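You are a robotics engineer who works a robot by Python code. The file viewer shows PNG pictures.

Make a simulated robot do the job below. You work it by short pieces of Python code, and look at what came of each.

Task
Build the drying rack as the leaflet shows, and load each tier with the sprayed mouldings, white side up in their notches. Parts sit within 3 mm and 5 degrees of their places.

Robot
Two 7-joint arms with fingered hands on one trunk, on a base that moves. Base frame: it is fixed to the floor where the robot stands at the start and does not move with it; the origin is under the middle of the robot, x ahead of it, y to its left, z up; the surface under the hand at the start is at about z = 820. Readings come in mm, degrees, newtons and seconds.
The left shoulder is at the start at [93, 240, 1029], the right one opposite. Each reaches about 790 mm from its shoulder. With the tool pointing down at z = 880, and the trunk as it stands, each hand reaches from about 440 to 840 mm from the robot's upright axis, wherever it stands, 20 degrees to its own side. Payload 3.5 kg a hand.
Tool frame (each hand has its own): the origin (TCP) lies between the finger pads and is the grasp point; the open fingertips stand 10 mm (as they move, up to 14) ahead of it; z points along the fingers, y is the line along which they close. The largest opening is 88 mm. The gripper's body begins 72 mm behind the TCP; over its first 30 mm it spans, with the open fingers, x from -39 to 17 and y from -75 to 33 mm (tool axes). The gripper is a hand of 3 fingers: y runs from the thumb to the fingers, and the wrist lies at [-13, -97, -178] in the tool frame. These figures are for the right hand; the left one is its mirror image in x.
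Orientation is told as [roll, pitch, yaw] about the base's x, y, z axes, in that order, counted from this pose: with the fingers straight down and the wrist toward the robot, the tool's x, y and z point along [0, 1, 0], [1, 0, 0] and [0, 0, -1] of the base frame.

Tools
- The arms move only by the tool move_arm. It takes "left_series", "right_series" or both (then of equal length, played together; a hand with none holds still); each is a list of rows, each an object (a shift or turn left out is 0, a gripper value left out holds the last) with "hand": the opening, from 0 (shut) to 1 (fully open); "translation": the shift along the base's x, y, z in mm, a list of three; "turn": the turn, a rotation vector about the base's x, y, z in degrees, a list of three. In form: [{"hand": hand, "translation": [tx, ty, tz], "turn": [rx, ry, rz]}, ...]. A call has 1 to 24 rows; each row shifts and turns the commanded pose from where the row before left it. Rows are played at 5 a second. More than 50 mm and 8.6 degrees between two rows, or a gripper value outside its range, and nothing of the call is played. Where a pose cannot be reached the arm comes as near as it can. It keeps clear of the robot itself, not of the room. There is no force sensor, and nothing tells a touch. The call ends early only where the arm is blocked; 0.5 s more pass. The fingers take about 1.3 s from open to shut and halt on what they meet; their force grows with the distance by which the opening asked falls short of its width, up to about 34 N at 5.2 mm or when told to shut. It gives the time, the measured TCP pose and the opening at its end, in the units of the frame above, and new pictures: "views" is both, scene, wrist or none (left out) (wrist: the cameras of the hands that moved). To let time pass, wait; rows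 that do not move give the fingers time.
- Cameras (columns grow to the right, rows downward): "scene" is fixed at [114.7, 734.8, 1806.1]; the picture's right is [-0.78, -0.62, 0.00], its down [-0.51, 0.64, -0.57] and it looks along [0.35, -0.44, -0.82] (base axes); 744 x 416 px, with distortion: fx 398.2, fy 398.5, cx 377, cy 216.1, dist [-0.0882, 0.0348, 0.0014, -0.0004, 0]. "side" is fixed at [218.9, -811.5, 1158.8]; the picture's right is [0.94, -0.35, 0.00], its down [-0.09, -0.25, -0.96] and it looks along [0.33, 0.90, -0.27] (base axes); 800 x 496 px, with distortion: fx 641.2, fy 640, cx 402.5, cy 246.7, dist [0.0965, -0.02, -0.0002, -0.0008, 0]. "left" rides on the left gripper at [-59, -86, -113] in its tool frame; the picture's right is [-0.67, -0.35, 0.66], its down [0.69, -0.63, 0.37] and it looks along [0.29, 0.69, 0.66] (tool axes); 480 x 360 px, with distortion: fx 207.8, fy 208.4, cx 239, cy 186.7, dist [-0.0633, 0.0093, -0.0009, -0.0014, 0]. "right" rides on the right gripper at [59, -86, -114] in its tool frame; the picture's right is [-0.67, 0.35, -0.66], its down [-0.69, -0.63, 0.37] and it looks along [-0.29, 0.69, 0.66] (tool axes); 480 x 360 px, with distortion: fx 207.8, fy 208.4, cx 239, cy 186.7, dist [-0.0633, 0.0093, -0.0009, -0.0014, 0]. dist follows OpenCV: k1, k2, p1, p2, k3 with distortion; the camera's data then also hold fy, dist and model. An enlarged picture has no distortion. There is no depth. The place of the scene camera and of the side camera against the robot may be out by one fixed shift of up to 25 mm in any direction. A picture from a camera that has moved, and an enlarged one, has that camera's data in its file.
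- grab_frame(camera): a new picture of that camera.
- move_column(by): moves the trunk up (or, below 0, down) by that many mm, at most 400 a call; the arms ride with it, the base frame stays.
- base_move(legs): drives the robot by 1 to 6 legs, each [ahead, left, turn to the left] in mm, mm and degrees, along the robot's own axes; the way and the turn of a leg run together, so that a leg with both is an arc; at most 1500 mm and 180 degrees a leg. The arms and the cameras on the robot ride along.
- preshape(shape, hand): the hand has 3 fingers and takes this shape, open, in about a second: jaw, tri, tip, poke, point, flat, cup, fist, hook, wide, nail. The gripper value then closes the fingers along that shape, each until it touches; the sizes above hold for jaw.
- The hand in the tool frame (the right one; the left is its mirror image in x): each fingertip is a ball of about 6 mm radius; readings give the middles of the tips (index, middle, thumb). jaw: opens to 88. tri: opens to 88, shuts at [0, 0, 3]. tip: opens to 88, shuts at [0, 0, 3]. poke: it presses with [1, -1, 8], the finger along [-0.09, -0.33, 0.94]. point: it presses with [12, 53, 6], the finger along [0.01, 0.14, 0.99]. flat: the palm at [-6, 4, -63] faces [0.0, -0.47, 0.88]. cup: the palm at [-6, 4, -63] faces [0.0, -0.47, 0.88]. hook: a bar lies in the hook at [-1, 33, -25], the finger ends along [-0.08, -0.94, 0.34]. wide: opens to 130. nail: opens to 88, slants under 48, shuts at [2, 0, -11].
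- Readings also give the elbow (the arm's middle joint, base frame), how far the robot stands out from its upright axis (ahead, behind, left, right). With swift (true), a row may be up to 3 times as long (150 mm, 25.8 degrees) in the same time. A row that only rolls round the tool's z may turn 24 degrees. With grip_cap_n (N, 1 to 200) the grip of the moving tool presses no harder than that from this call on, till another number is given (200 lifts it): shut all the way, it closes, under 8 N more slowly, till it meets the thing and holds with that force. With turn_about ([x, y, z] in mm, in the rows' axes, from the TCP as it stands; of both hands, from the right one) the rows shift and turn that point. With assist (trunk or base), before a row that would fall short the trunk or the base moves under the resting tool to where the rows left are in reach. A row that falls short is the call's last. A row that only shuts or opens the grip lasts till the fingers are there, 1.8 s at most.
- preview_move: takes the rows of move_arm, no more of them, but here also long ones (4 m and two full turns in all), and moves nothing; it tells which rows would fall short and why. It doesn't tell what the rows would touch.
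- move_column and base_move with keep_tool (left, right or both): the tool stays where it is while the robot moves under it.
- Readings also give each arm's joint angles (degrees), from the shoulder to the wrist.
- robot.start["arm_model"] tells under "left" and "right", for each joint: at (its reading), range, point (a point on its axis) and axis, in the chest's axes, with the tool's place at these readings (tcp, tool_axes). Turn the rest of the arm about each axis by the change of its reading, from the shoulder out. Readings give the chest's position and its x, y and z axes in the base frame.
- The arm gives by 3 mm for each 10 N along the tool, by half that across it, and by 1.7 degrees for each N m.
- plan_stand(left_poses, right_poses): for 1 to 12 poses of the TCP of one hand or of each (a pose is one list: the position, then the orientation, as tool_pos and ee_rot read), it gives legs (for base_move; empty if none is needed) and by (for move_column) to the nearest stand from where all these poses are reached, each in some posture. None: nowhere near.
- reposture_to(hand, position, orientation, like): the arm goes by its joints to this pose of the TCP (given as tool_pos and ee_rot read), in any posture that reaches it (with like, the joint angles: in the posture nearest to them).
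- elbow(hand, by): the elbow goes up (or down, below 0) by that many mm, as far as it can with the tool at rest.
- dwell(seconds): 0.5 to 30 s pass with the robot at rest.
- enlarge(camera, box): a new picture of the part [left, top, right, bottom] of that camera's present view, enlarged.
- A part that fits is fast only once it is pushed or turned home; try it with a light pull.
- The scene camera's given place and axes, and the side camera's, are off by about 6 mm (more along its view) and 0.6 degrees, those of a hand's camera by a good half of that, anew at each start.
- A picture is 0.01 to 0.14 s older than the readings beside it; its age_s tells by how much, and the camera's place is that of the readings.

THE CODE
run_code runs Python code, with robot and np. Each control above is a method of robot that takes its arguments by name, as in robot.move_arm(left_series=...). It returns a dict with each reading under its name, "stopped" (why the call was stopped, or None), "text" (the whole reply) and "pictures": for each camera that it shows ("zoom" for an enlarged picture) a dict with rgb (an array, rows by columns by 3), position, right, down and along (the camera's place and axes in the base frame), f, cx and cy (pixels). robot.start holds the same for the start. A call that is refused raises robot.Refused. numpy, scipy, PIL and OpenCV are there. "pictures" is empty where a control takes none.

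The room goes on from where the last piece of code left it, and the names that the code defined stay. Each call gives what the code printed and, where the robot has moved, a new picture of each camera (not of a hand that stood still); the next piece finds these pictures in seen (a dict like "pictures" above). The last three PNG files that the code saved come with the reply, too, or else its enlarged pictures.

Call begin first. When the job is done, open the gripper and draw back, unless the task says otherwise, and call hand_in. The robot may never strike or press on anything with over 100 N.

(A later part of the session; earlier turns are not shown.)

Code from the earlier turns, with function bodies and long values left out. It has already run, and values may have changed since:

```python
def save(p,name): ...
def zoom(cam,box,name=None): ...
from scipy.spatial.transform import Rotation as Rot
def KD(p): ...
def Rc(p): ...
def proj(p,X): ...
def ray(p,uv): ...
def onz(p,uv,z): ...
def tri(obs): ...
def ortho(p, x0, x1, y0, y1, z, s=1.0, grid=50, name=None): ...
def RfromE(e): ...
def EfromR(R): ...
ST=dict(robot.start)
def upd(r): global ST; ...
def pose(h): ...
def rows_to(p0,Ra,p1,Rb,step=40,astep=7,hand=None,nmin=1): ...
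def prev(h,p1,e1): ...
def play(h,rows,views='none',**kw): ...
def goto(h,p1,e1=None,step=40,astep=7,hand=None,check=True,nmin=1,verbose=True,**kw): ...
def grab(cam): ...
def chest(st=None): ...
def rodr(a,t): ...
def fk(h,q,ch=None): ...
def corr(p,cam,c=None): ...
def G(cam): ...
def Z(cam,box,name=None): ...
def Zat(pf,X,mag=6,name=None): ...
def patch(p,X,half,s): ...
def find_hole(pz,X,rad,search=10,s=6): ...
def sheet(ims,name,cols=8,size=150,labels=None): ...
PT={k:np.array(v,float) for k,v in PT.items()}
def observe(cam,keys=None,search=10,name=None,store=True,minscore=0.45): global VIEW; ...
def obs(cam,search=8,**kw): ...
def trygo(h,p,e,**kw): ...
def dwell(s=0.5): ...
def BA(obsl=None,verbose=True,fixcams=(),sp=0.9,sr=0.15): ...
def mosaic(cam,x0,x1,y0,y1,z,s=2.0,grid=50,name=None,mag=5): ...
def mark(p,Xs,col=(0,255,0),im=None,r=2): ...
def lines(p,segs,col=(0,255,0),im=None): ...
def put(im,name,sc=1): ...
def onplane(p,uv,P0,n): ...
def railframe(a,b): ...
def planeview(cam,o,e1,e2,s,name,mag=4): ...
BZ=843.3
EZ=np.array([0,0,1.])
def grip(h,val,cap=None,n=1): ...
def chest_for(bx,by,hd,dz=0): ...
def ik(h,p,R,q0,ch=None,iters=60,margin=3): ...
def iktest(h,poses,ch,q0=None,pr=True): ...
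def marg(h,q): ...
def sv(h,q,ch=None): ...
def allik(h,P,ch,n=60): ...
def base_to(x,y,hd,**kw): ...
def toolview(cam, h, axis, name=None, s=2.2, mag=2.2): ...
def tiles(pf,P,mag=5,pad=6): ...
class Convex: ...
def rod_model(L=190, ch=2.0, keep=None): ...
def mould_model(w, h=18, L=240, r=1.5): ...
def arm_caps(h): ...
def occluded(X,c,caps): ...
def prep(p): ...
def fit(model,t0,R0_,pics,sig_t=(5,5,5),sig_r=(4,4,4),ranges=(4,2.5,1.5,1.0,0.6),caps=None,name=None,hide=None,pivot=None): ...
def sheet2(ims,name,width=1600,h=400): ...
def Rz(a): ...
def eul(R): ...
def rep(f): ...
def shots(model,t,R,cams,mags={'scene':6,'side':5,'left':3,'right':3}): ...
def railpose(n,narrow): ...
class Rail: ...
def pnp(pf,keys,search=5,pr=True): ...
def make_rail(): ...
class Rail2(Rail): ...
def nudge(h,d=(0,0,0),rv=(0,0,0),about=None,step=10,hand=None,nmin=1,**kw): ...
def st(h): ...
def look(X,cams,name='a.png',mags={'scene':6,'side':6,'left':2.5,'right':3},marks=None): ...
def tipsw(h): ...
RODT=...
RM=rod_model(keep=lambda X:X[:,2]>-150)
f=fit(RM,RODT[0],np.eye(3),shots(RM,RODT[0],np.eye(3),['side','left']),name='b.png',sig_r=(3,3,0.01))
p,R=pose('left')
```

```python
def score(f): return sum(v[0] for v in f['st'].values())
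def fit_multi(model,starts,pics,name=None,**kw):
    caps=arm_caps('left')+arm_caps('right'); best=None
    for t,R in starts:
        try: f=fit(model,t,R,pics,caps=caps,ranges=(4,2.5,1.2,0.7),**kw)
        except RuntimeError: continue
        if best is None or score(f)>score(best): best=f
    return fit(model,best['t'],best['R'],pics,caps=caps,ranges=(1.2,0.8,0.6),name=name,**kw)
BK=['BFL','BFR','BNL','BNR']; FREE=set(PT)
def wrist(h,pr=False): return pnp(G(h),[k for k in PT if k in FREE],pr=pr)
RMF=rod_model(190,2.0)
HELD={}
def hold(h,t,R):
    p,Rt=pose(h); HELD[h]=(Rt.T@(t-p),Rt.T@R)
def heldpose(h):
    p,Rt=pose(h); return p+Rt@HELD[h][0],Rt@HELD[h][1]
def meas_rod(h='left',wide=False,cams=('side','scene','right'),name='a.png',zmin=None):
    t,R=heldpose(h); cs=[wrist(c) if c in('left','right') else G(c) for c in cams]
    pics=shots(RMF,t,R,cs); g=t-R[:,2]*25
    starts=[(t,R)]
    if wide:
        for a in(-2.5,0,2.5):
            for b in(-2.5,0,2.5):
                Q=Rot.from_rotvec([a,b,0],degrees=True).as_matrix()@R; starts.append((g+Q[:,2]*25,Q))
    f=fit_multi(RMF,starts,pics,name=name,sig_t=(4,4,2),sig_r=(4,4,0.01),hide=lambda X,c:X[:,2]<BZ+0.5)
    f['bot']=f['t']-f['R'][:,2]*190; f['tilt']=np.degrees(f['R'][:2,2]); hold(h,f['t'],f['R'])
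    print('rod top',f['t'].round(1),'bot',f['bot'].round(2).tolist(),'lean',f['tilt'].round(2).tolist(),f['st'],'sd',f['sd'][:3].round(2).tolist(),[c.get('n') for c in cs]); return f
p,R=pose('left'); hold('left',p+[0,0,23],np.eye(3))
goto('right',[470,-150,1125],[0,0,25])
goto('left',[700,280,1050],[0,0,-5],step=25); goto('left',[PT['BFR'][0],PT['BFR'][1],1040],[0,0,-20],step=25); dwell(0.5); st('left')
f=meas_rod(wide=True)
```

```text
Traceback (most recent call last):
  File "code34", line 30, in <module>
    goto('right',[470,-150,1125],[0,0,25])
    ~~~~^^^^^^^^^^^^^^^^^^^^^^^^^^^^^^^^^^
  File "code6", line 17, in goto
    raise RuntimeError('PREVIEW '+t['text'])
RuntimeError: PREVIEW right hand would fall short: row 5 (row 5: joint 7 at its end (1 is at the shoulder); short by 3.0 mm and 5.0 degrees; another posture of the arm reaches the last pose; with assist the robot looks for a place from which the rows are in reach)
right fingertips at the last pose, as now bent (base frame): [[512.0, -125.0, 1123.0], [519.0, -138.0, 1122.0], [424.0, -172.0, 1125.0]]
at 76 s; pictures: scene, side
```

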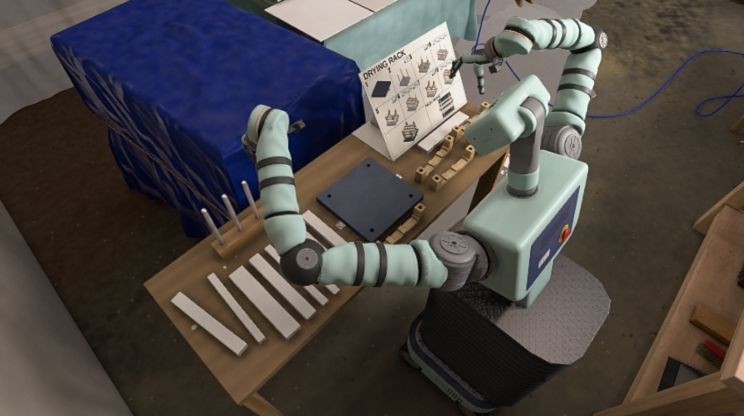

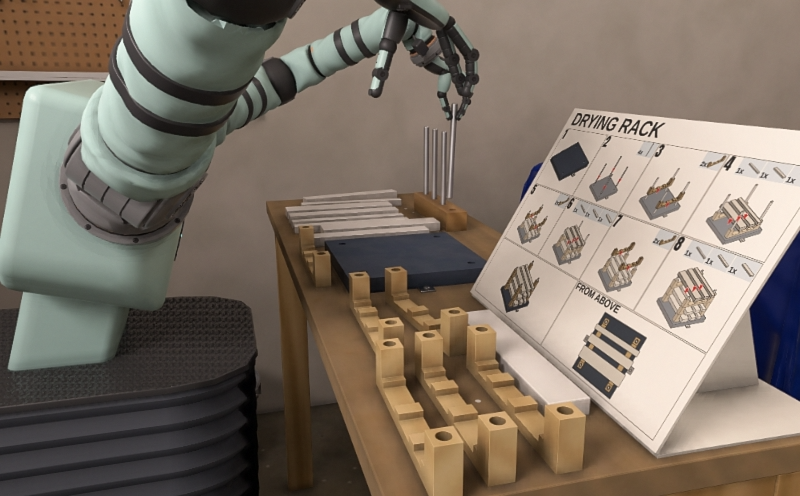

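```python
for q,m,s,e in allik('right',[490,-160,1125,0,0,20],chest())[:8]: print('   ',np.round(q).astype(int).tolist(),'m %.0f sv %.2f'%(m,s),np.round(e))
q,e,_=ik('right',np.array([490,-160,1125.]),RfromE([0,0,20]),[130,95,-65,120,130,-105,80]); print(q,e,ST['right_joint angles'])
```

```text
[5, 124, 53, 114, 146, -87, 53] m 18 sv 0.47 [ 206. -389. 1204.]
    [96, 88, -23, 120, 146, -120, 81] m 18 sv 0.29 [ 305. -409. 1126.]
    [155, 100, -94, 122, 141, -93, 61] m 15 sv 0.51 [ 232. -406. 1189.]
    [153, -18, 91, 122, -32, -152, -29] m 5 sv 0.62 [ 368.   59. 1196.]
    [-61, 123, 126, 114, 140, -105, 66] m 5 sv 0.36 [ 253. -403. 1158.]
    [89, 72, -5, 120, 160, -151, 106] m 4 sv 0.41 [ 367. -384. 1081.]
    [167, -16, 107, 122, -56, -126, -46] m 3 sv 0.61 [ 321.   63. 1239.]
    [149, -18, 87, 122, 15, 161, 16] m 3 sv 0.56 [ 378.   56. 1186.]
[ 128.    98.5  -62.7  121.7  142.6 -100.4   65.9] 0.06561496697966678 [153.0, 92.0, -84.2, 129.1, -109.9, 110.5, -145.8]
at 76 s; pictures: none, as the robot has not moved
```

```python
goto('right',[460,-170,1200],[0,0,0])
q,e,_=ik('right',np.array([460,-180,1200.]),RfromE([0,0,5]),[128,98,-62,120,142,-100,66]); print(q,e)
r=upd(robot.reposture_to(hand='right',position=[460,-180,1200],orientation=[0,0,5],like=q.tolist())); st('right')
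goto('right',[480,-160,1125],[0,0,20]); st('right')
goto('left',[700,280,1050],[0,0,-5],step=25); goto('left',[PT['BFR'][0],PT['BFR'][1],1040],[0,0,-20],step=25); dwell(0.5); st('left')
f=meas_rod(wide=True)
```

```text
right at [460.1, -171.7, 1200.4] [0.1, 0.0, -0.2] w 87.4 err [ 0.1 -1.7  0.4]
[ 143.    94.6  -64.3  112.8  156.5 -126.8   92. ] 0.0011199800654132339
right [459.9, -178.8, 1201.1] [-0.1, -0.2, 4.9] w 87.5 tips [[4.6, 49.4, 2.1], [-8.6, 49.5, 2.7], [-0.2, -50.2, 1.3]] q [145, 95, -65, 113, 157, -127, 92] el [248.6, -394.4, 1198.1]
right at [480.1, -162.7, 1123.0] [0.0, 0.4, 20.0] w 87.5 err [ 0.1 -2.7 -2. ]
right [480.1, -162.7, 1123.0] [0.0, 0.4, 20.0] w 87.5 tips [[4.6, 49.4, 2.1], [-8.6, 49.5, 2.7], [-0.2, -50.2, 1.3]] q [128, 100, -61, 123, 145, -102, 67] el [241.3, -414.5, 1168.1]
left at [699.2, 280.9, 1050.2] [0.0, -0.1, -5.2] w 6.0 err [-0.8  0.9  0.2]
left at [644.3, 80.0, 1040.3] [-0.5, 0.1, -20.1] w 6.1 err [-0.4 -2.1  0.3]
left [644.3, 80.0, 1040.3] [-0.5, 0.1, -20.1] w 6.1 tips [[-7.8, 5.3, 3.6], [9.3, 6.2, 3.5], [-0.2, -8.2, 1.4]] q [117, 51, -63, 101, 110, -105, 95] el [500.2, 400.4, 1141.2]
rod top [ 646.9   81.5 1064.9] bot [632.71, 81.16, 875.46] lean [4.26, 0.1] {'side': [162, 177], 'scene': [46, 81], 'right': [129, 154]} sd [0.21, 0.25, 0.23] [None, None, 11]
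at 88 s; pictures: scene, right, left, side, a.png
```

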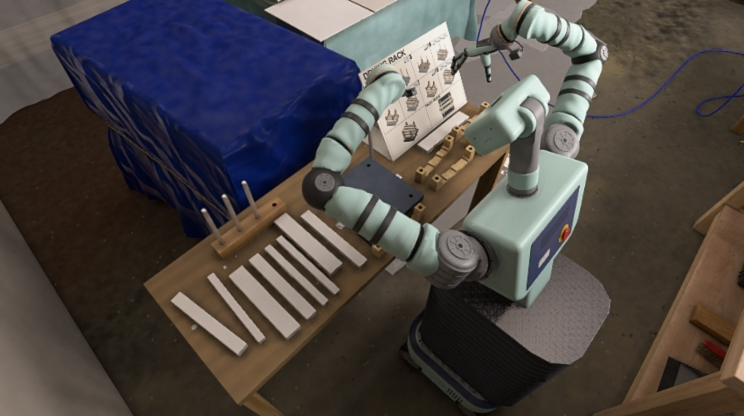

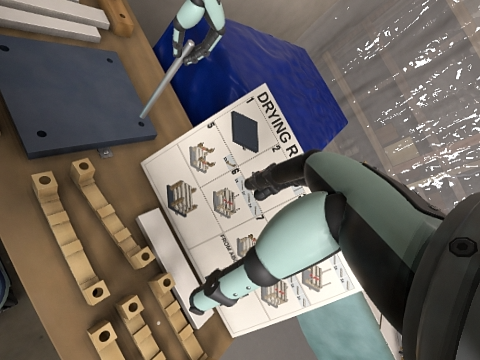

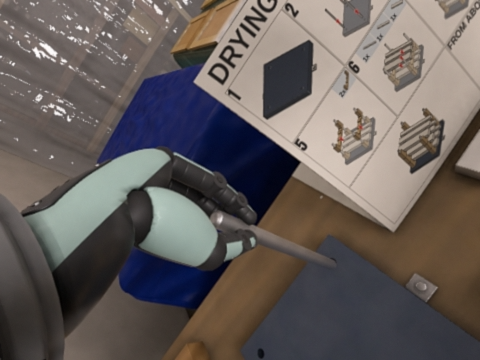

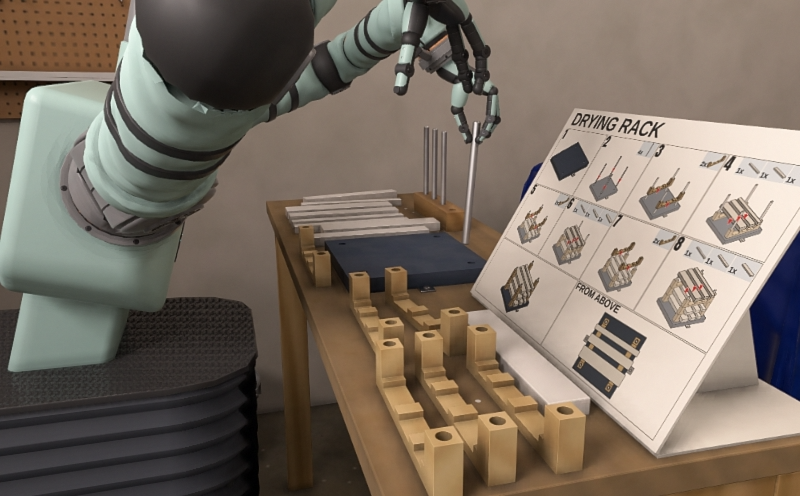

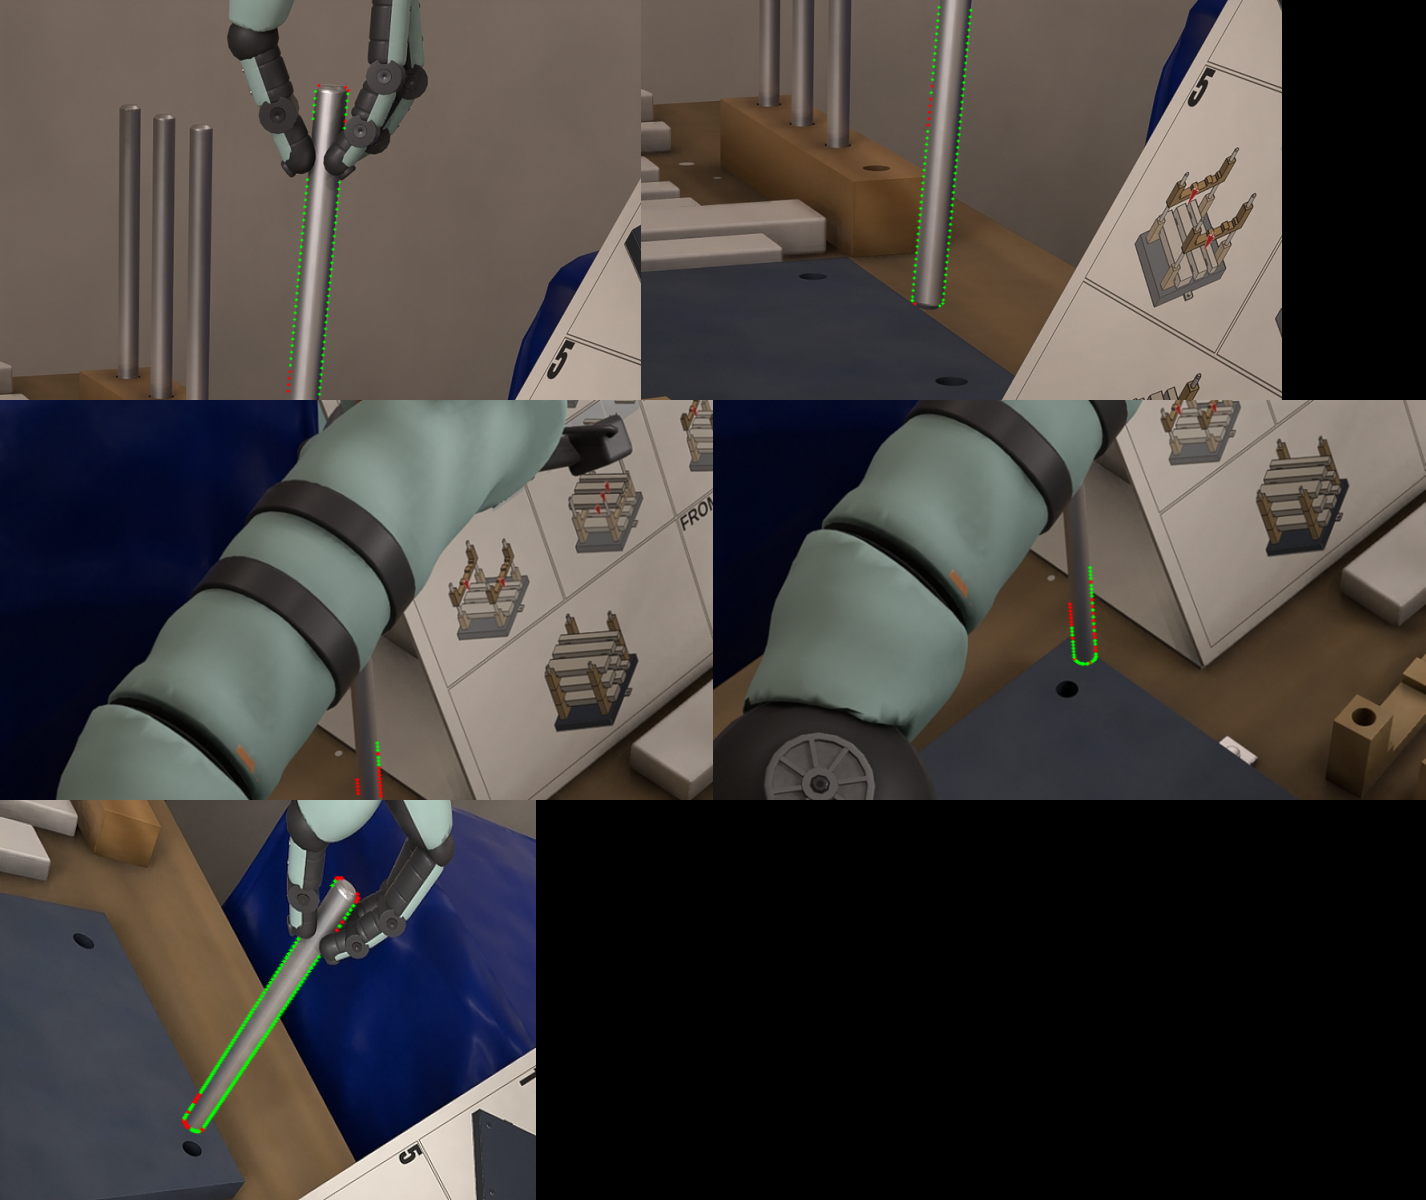

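```python
def align_rod(f,hole,zabove,h='left',tiltgain=1.0):
    ax=f['R'][:,2]; rv=np.degrees(np.cross(ax,EZ))*tiltgain; tgt=np.array([hole[0],hole[1],BZ+zabove])
    p,_=pose(h); Q=Rot.from_rotvec(rv,degrees=True).as_matrix(); d=tgt+Q@(p-f['bot'])-p
    nudge(h,d,rv,step=12)
align_rod(f,PT['BFR'],8); f=meas_rod(name=None); st('left')
align_rod(f,PT['BFR'],3); f=meas_rod(); st('left'); print(f['bot']-PT['BFR'])
```

```text
rod top [ 644.6   83.  1041.5] bot [643.43, 78.3, 851.59] lean [0.35, 1.43] {'side': [167, 180], 'scene': [32, 42], 'right': [138, 157]} sd [0.19, 0.24, 0.2] [None, None, 11]
left [644.1, 81.0, 1017.6] [1.3, -3.5, -20.1] w 6.4 tips [[-6.7, 6.0, 2.4], [8.9, 8.2, 3.5], [1.1, -8.5, 2.1]] q [114, 51, -64, 106, 103, -103, 98] el [506.9, 406.8, 1131.1]
rod top [ 645.5   81.9 1036.9] bot [639.37, 81.23, 847.02] lean [1.85, 0.2] {'side': [161, 180], 'scene': [38, 44], 'right': [123, 156]} sd [0.21, 0.26, 0.19] [None, None, 10]
left [642.6, 80.2, 1013.1] [2.7, -3.6, -20.2] w 5.2 tips [[-7.3, 5.7, 2.6], [7.4, 8.4, 2.7], [1.1, -8.5, 2.1]] q [114, 51, -65, 107, 102, -104, 98] el [506.9, 404.2, 1131.7]
[-5.3 -0.8  3.7]
at 89 s; pictures: scene, left, side, a.png
```

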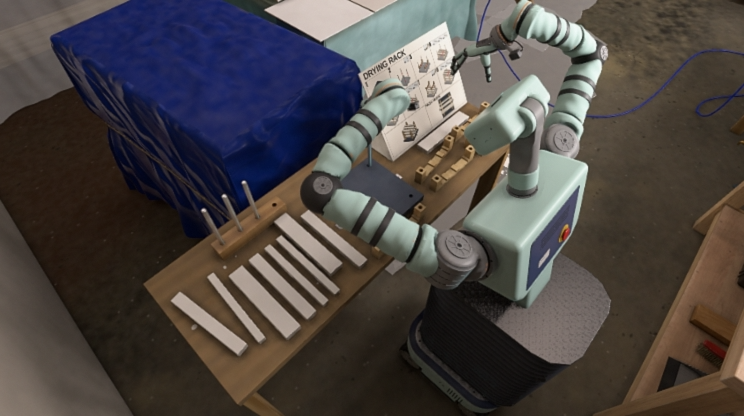

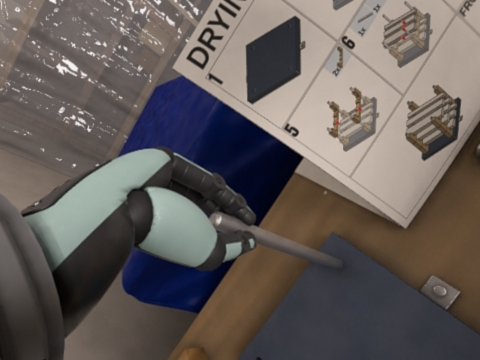

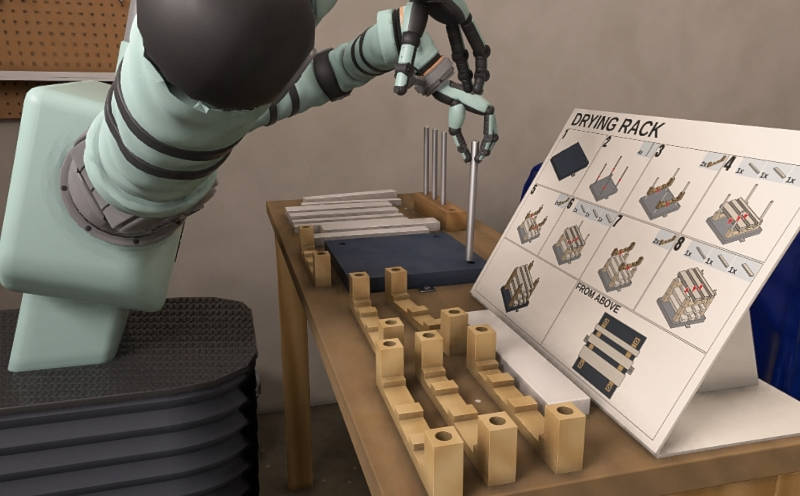

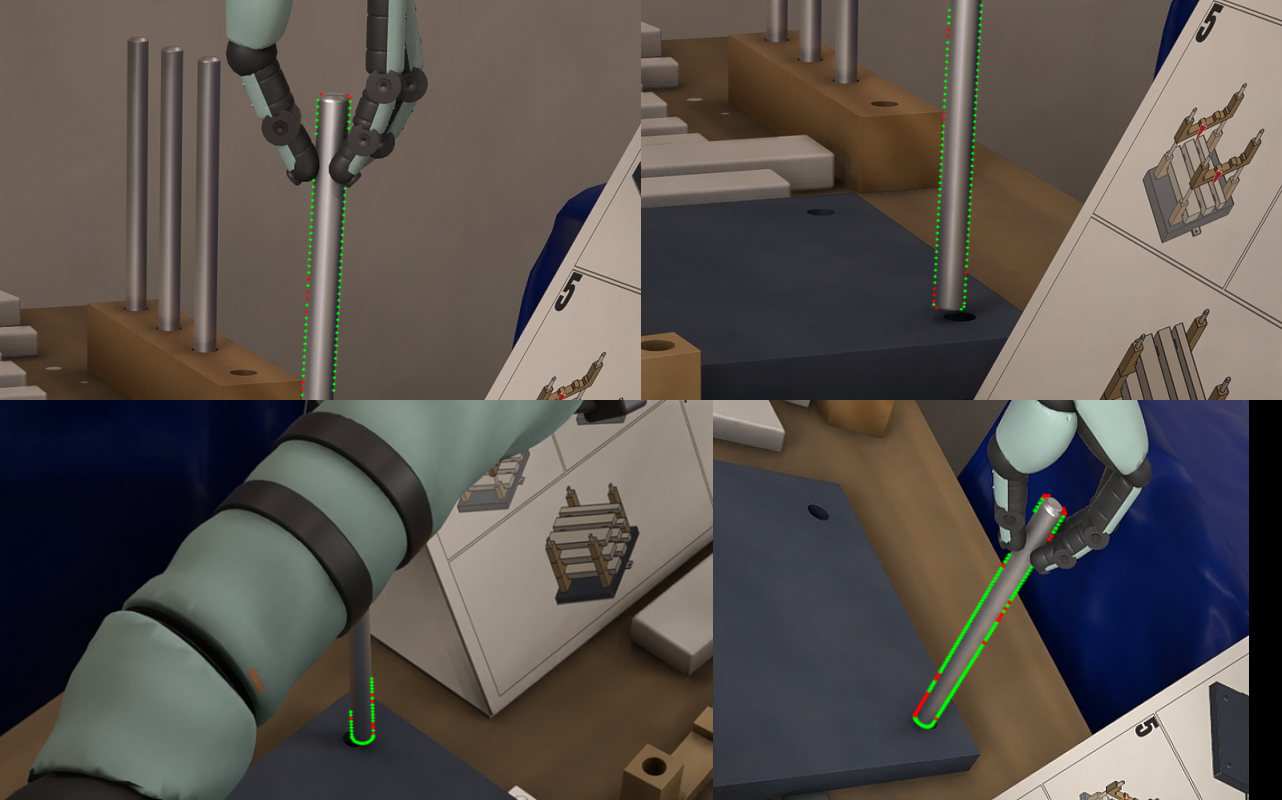

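```python
for i in range(4):
    dwell(0.5); f=meas_rod(name=None); print('   ',ST['left_gripper_width'],ST['left_fingertips'],ST['left_ee_rot'])
put(np.zeros((8,8,3),np.uint8),'a.png')
```

```text
rod top [ 645.4   82.1 1037. ] bot [639.24, 81.16, 847.08] lean [1.86, 0.28] {'side': [164, 180], 'scene': [38, 44], 'right': [85, 156]} sd [0.21, 0.26, 0.21] [None, None, 10]
    5.2 [[-7.3, 5.7, 2.6], [7.4, 8.4, 2.7], [1.1, -8.5, 2.1]] [2.7, -3.6, -20.2]
rod top [ 645.4   82.1 1036.9] bot [639.31, 81.22, 847.04] lean [1.85, 0.26] {'side': [163, 180], 'scene': [32, 44], 'right': [110, 156]} sd [0.21, 0.26, 0.19] [None, None, 10]
    5.3 [[-7.3, 5.7, 2.6], [7.4, 8.4, 2.7], [1.1, -8.5, 2.1]] [2.7, -3.6, -20.2]
rod top [ 644.7   82.7 1036.3] bot [643.3, 78.81, 846.33] lean [0.41, 1.17] {'side': [162, 180], 'scene': [37, 40], 'right': [79, 156]} sd [0.21, 0.27, 0.26] [None, None, 10]
    4.0 [[-7.3, 5.7, 2.6], [7.4, 8.4, 2.7], [1.1, -8.5, 2.1]] [2.7, -3.6, -20.2]
rod top [ 644.6   82.6 1036.4] bot [643.53, 78.99, 846.41] lean [0.33, 1.07] {'side': [158, 180], 'scene': [35, 40], 'right': [82, 156]} sd [0.21, 0.27, 0.25] [None, None, 10]
    4.0 [[-7.3, 5.7, 2.6], [7.4, 8.4, 2.7], [1.1, -8.5, 2.1]] [2.7, -3.6, -20.2]
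at 91 s; pictures: scene, side, a.png
```

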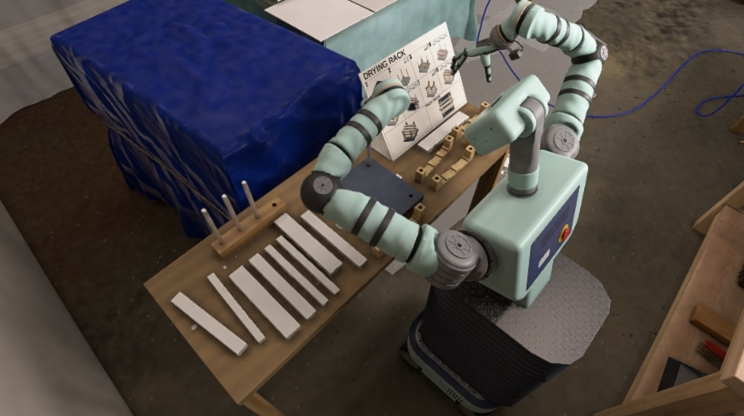

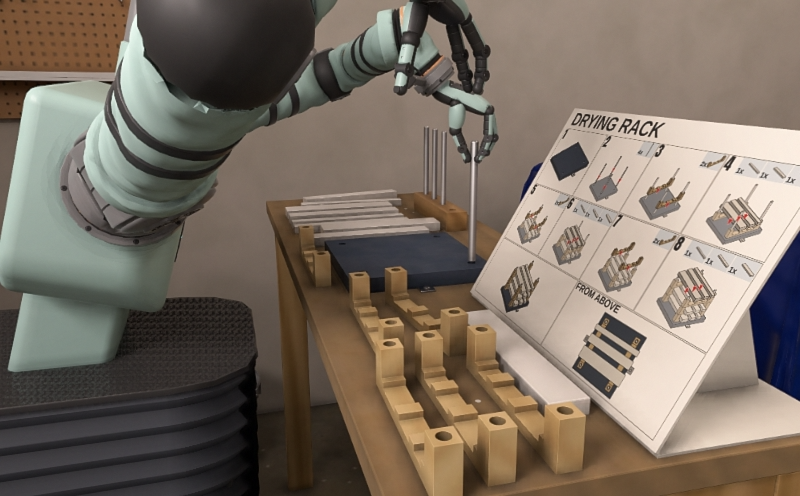

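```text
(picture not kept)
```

```python
def enter_rod(hole,f=None,tries=6):
    f=f or meas_rod(name=None)
    for i in range(tries):
        e=hole[:2]-f['bot'][:2]; hz=f['bot'][2]-BZ
        if np.linalg.norm(e)<1.2 and hz<5:
            nudge('left',[e[0],e[1],-(hz+4)],step=10); f=meas_rod(name=None)
            e=hole[:2]-f['bot'][:2]
            if f['bot'][2]<BZ-2 and np.linalg.norm(e)<1.3: print('entered'); return f
            print('not in'); nudge('left',[0,0,7]); f=meas_rod(name=None,wide=True)
        else:
            nudge('left',[e[0],e[1],2.5-hz]); f=meas_rod(name=None)
    return None
f=enter_rod(PT['BFR'],f); st('left')
look(PT['BFR'],['side','scene','right'],mags={'side':6,'scene':6,'right':6})
```

```text
rod top [ 645.6   85.9 1033.9] bot [645.11, 83.41, 843.97] lean [0.15, 0.75] {'side': [162, 181], 'scene': [9, 34], 'right': [116, 155]} sd [0.21, 0.27, 0.29] [None, None, 10]
rod top [ 645.5   84.7 1036.2] bot [644.99, 82.08, 846.19] lean [0.15, 0.79] {'side': [162, 181], 'scene': [6, 32], 'right': [113, 155]} sd [0.19, 0.24, 0.25] [None, None, 10]
rod top [ 644.   84. 1033.] bot [642.12, 80.45, 843.09] lean [0.58, 1.08] {'side': [164, 180], 'scene': [4, 38], 'right': [115, 155]} sd [0.19, 0.24, 0.25] [None, None, 10]
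not in
rod top [ 646.    84.1 1035.4] bot [643.62, 81.94, 845.4] lean [0.71, 0.66] {'side': [161, 180], 'scene': [6, 34], 'right': [120, 156]} sd [0.21, 0.27, 0.3] [None, None, 9]
rod top [ 646.6   84.3 1030.3] bot [644.34, 81.99, 840.28] lean [0.67, 0.7] {'side': [165, 174], 'scene': [17, 20], 'right': [68, 135]} sd [0.21, 0.26, 0.36] [None, None, 9]
entered
left [645.7, 83.6, 1006.1] [2.8, -3.6, -20.2] w 5.6 tips [[-7.3, 5.7, 2.6], [7.2, 8.0, 3.0], [-0.9, -8.5, 2.1]] q [114, 51, -65, 107, 102, -103, 98] el [507.7, 405.8, 1127.0]
at 94 s; pictures: scene, left, side, a.png
```

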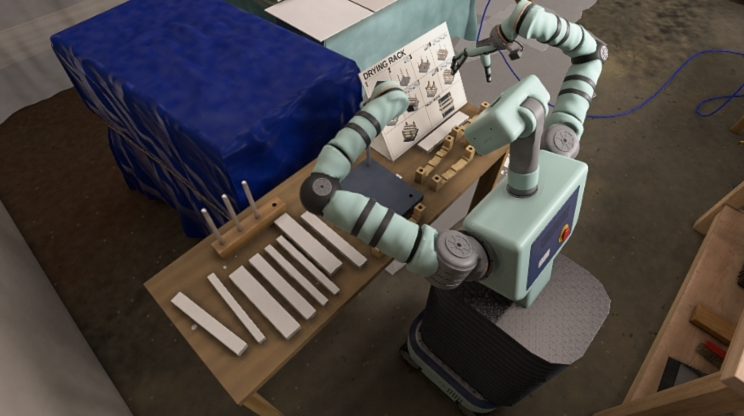

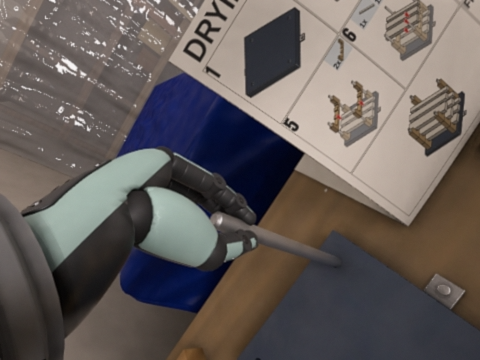

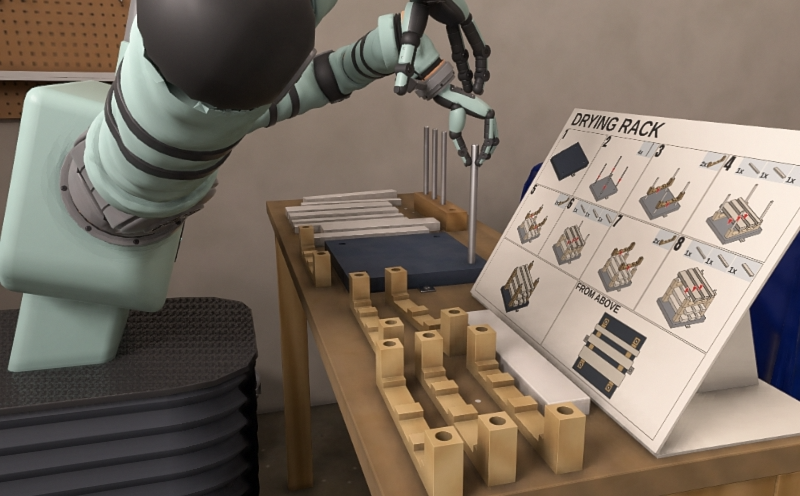

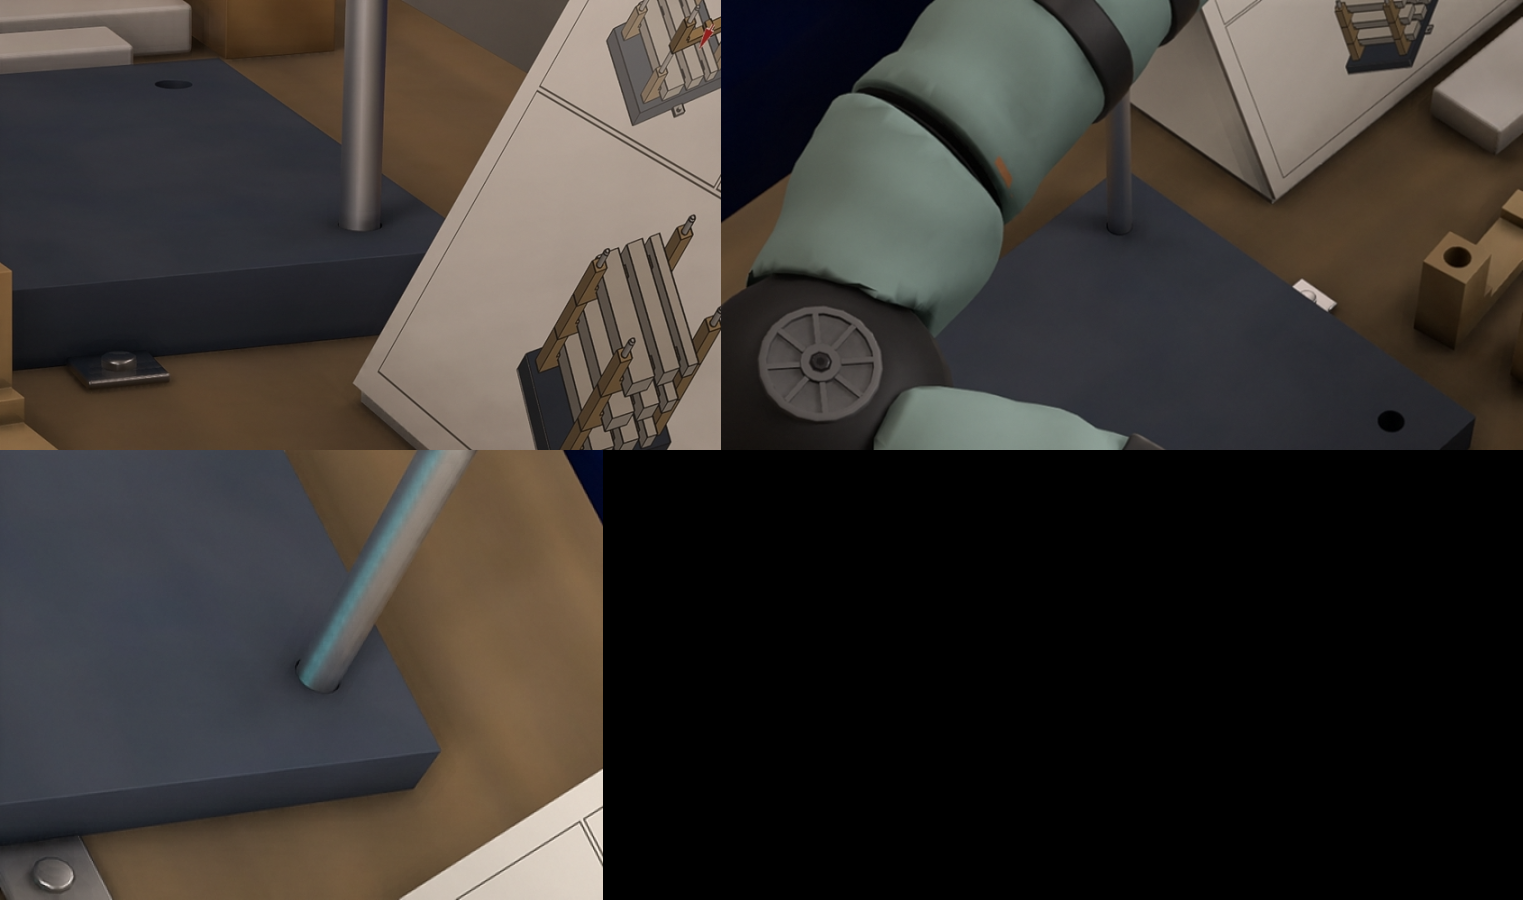

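```python
def lean_fix(f,hole): 
    g=f['t']-f['R'][:,2]*25; return hole[:2]-g[:2]
e=lean_fix(f,PT['BFR']); nudge('left',[e[0],e[1],-8],step=4); f=meas_rod(name=None); print(ST['left_tool_pos'])
for dz in(6,3,3,3,3):
    z0=f['t'][2]; e=lean_fix(f,PT['BFR'])*0.7; nudge('left',[e[0],e[1],-dz],step=3); f=meas_rod(name=None); print('   ',ST['left_tool_pos'],'moved',round(z0-f['t'][2],1))
    if z0-f['t'][2]<dz*0.4: break
look(f['t'],['side','right'],mags={'side':6,'scene':6,'right':6})
```

```text
rod top [ 644.3   82.1 1022.3] bot [644.88, 82.83, 832.27] lean [-0.19, -0.22] {'side': [159, 166], 'scene': [1, 13], 'right': [105, 131]} sd [0.25, 0.32, 0.37] [None, None, 9]
[644.4, 81.3, 998.0]
rod top [ 644.4   81.4 1017.1] bot [644.85, 82.83, 827.1] lean [-0.14, -0.44] {'side': [154, 164], 'scene': [0, 10], 'right': [101, 127]} sd [0.26, 0.33, 0.39] [None, None, 9]
    [644.6, 80.6, 993.0] moved 5.2
rod top [ 644.7   82.6 1013.9] bot [644.88, 82.85, 823.93] lean [-0.05, -0.08] {'side': [155, 162], 'scene': [1, 12], 'right': [103, 125]} sd [0.26, 0.32, 0.4] [None, None, 9]
    [645.3, 82.4, 989.7] moved 3.2
rod top [ 644.6   82.2 1013.6] bot [645.16, 83.04, 823.59] lean [-0.17, -0.25] {'side': [152, 160], 'scene': [0, 10], 'right': [91, 126]} sd [0.26, 0.32, 0.38] [None, None, 9]
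    [645.7, 82.1, 989.9] moved 0.3
at 97 s; pictures: scene, left, side, a.png
```

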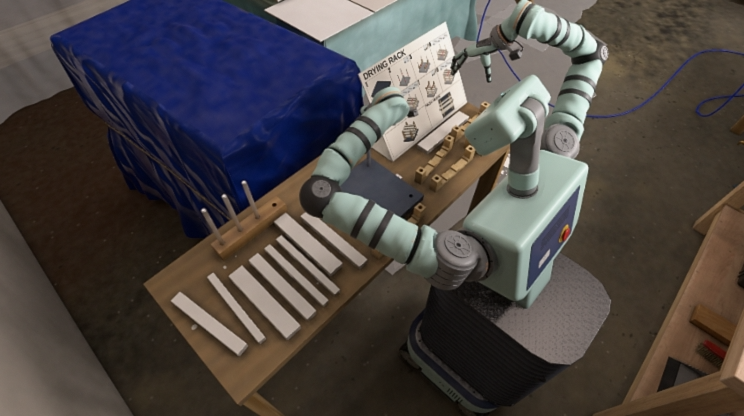

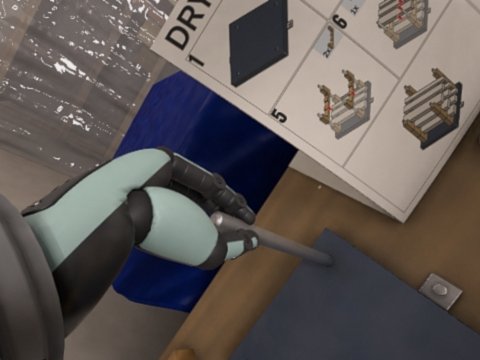

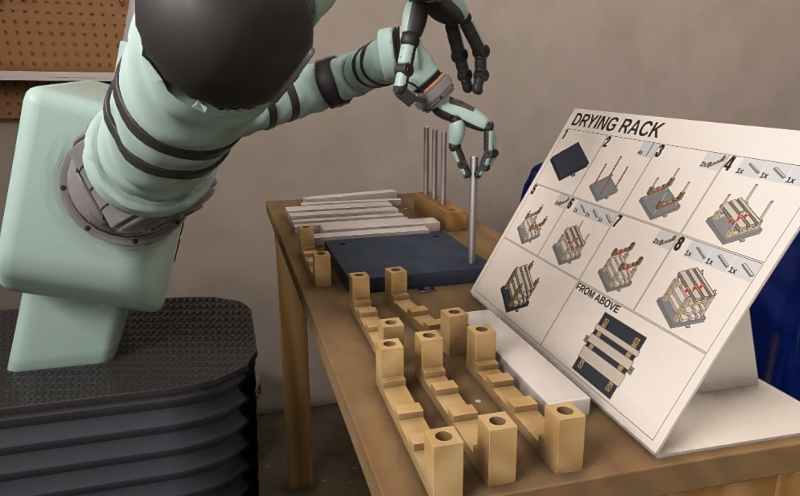

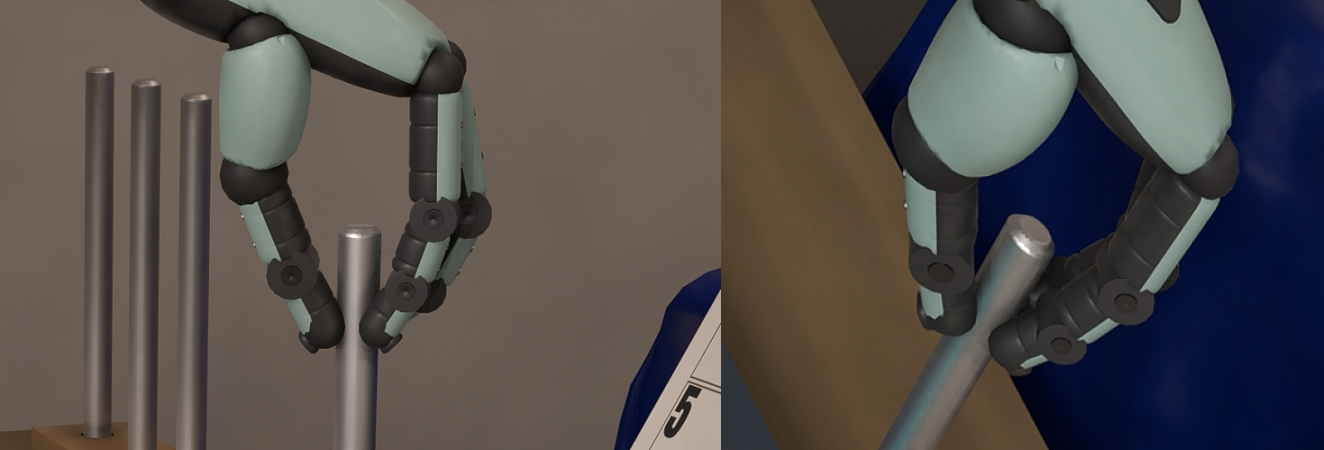

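```python
nudge('left',[0,0,-2]); f=meas_rod(name=None); nudge('left',[0,0,4.5])
grip('left',0.42); nudge('left',[0,0,55],step=15)
RODS={}
def check_rod(k,cams=('side','scene','right'),name=None,pr=True):
    t=RODS.get(k,{'t':PT[k]+[0,0,170]})['t']; ax=t-(PT[k]-[0,0,10]); ax/=np.linalg.norm(ax); R=Rot.from_rotvec(np.cross(EZ,ax)).as_matrix()
    cs=[c if isinstance(c,dict) else wrist(c) if c in('left','right') else G(c) for c in cams]; pics=shots(RMF,t,R,cs); b=PT[k]-[0,0,10]
    starts=[(t,R)]
    for dx,dy in((4,0),(-4,0),(0,4),(0,-4),(0,0)):
        t2=PT[k]+[dx,dy,170]; ax=(t2-b)/np.linalg.norm(t2-b); starts.append((t2,Rot.from_rotvec(np.cross(EZ,ax)).as_matrix()))
    f=fit_multi(RMF,starts,pics,name=name,sig_t=(4,4,2),sig_r=(2,2,0.01),hide=lambda X,c:X[:,2]<ZCOV.get(k,BZ)+2)
    RODS[k]=f; f['bot']=f['t']-f['R'][:,2]*190
    if pr: print(k,'top-hole',(f['t']-PT[k]).round(2).tolist(),'foot',(f['t']-f['R'][:,2]*170-PT[k]).round(2)[:2].tolist(),f['st'])
    return f
ZCOV={}; FREE.discard('BFR')
goto('left',[680,300,1080],[0,0,0])
check_rod('BFR',name='a.png')
goto('left',RODT[1]+[0,0,50],[0,0,0]); st('left')
```

```text
rod top [ 644.8   82.4 1013.5] bot [645.08, 82.88, 823.5] lean [-0.08, -0.14] {'side': [152, 159], 'scene': [0, 9], 'right': [98, 126]} sd [0.27, 0.32, 0.42] [None, None, 10]
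left at [680.9, 300.9, 1079.9] [0.2, 0.0, -0.2] w 36.8 err [ 0.9  0.9 -0.1]
BFR top-hole [-0.03, 0.15, 170.2] foot [0.02, 0.18] {'side': [159, 174], 'scene': [111, 146], 'right': [84, 142]}
left at [753.8, 443.5, 1063.0] [0.2, 0.1, 0.3] w 36.8 err [-1.3 -0.5 -0.3]
left [753.8, 443.5, 1063.0] [0.2, 0.1, 0.3] w 36.8 tips [[-6.6, 24.3, 3.1], [6.7, 23.6, 3.4], [0.1, -24.7, 2.9]] q [103, 84, -56, 79, 113, -97, 55] el [410.1, 551.2, 1120.7]
at 105 s; pictures: scene, left, side, a.png
```

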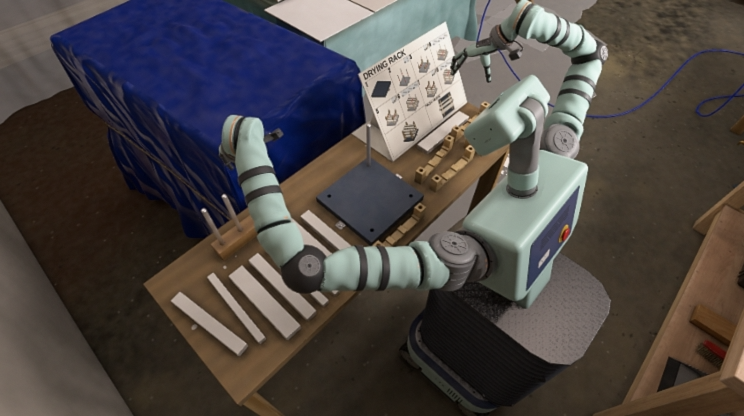

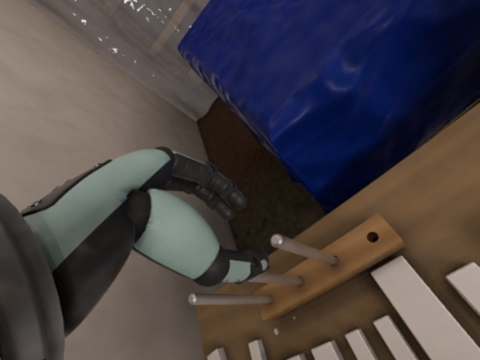

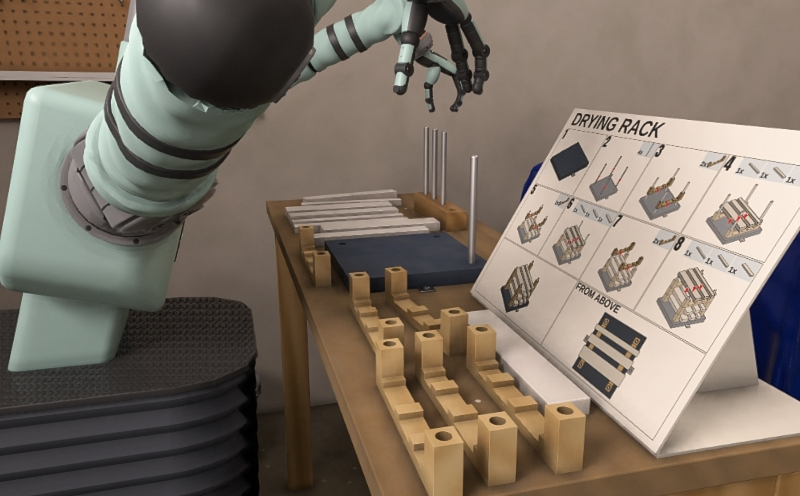

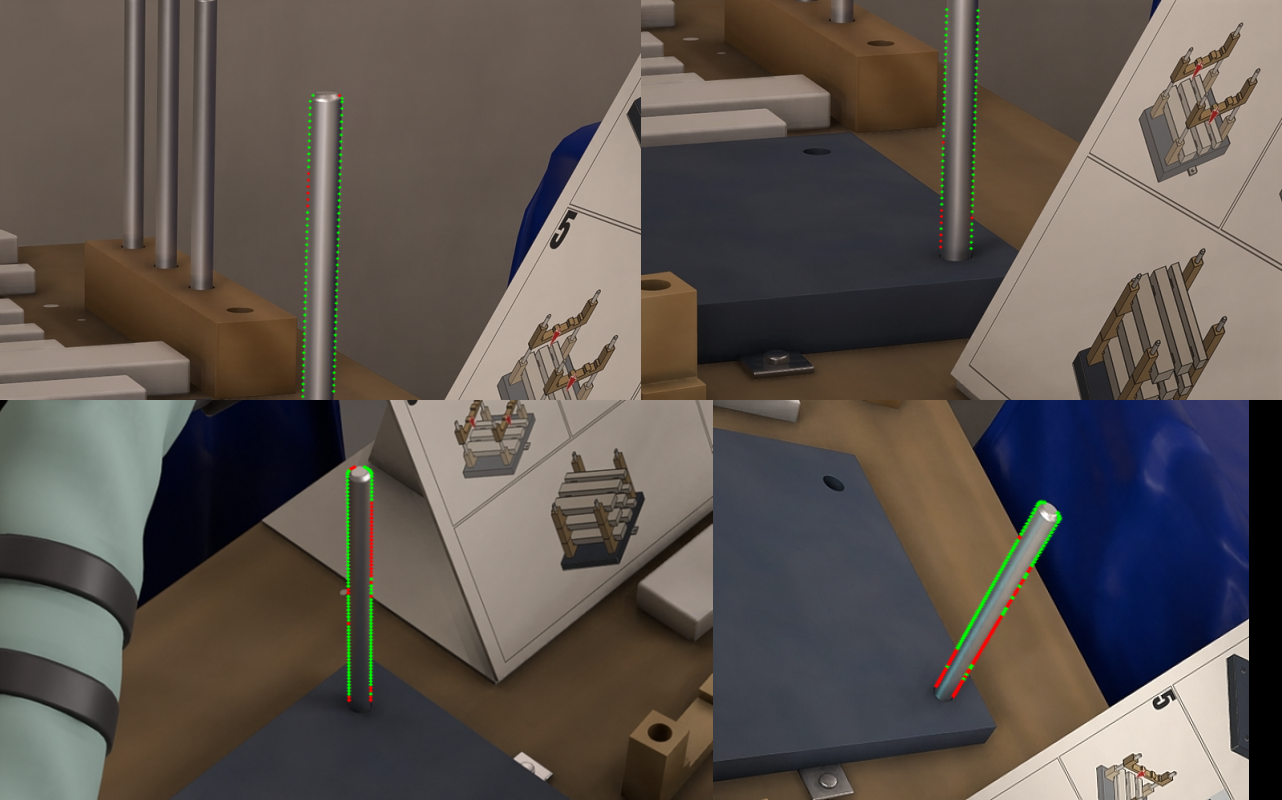

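```python
def pick_rod(T,yaw,cap=8):
    goto('left',T+[0,0,15],[0,0,yaw],hand=0.42); goto('left',T+[0,0,-22],[0,0,yaw],step=12)
    grip('left',0.25); grip('left',0,cap=cap); dwell(0.5); st('left')
    assert 2<ST['left_gripper_width']<12
    hold('left',T,np.eye(3)); nudge('left',[0,0,58],step=8); st('left')
pick_rod(RODT[1],0,cap=8)
goto('left',[PT['BFL'][0],PT['BFL'][1],1040],[0,0,-5],step=25); dwell(0.5); st('left')
f=meas_rod(wide=True)
for i in range(2):
    dwell(0.6); f=meas_rod(name=None)
```

```text
left at [755.7, 443.4, 1027.8] [-0.3, -0.2, 0.3] w 36.8 err [ 0.6 -0.6 -0.5]
left at [754.8, 445.4, 990.8] [0.0, -0.1, -0.2] w 36.8 err [-0.3  1.4 -0.5]
left [754.8, 445.2, 990.7] [-0.1, -0.1, -0.2] w 3.9 tips [[-7.7, 8.1, 4.5], [7.8, 6.8, 3.7], [0.3, -9.2, 1.7]] q [92, 87, -56, 87, 106, -84, 54] el [399.2, 567.9, 1101.6]
left [754.7, 444.8, 1048.3] [0.3, 0.5, -0.2] w 4.0 tips [[-6.2, 8.2, 3.9], [7.8, 6.8, 3.7], [0.3, -9.2, 1.7]] q [100, 84, -55, 80, 112, -95, 54] el [409.9, 554.2, 1116.8]
left at [658.3, 250.2, 1040.2] [-0.4, -0.5, -5.0] w 3.8 err [ 0.4 -1.1  0.2]
left [658.4, 250.2, 1040.2] [-0.3, -0.3, -5.1] w 3.8 tips [[-7.3, 7.9, 2.7], [8.1, 6.5, 4.0], [0.3, -9.2, 1.7]] q [110, 77, -60, 112, 114, -105, 94] el [437.6, 521.3, 1136.9]
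rod top [ 657.2  250.3 1064. ] bot [654.73, 246.39, 874.03] lean [0.75, 1.18] {'side': [191, 193], 'right': [101, 109]} sd [0.4, 0.79, 0.39] [None, None, 10]
rod top [ 657.2  250.4 1063.9] bot [654.72, 246.5, 873.94] lean [0.75, 1.19] {'side': [192, 193], 'right': [104, 109]} sd [0.39, 0.75, 0.34] [None, None, 10]
rod top [ 657.2  250.5 1064.1] bot [654.69, 246.43, 874.16] lean [0.77, 1.23] {'side': [190, 193], 'right': [104, 109]} sd [0.42, 0.82, 0.41] [None, None, 10]
at 116 s; pictures: scene, left, side, a.png
```

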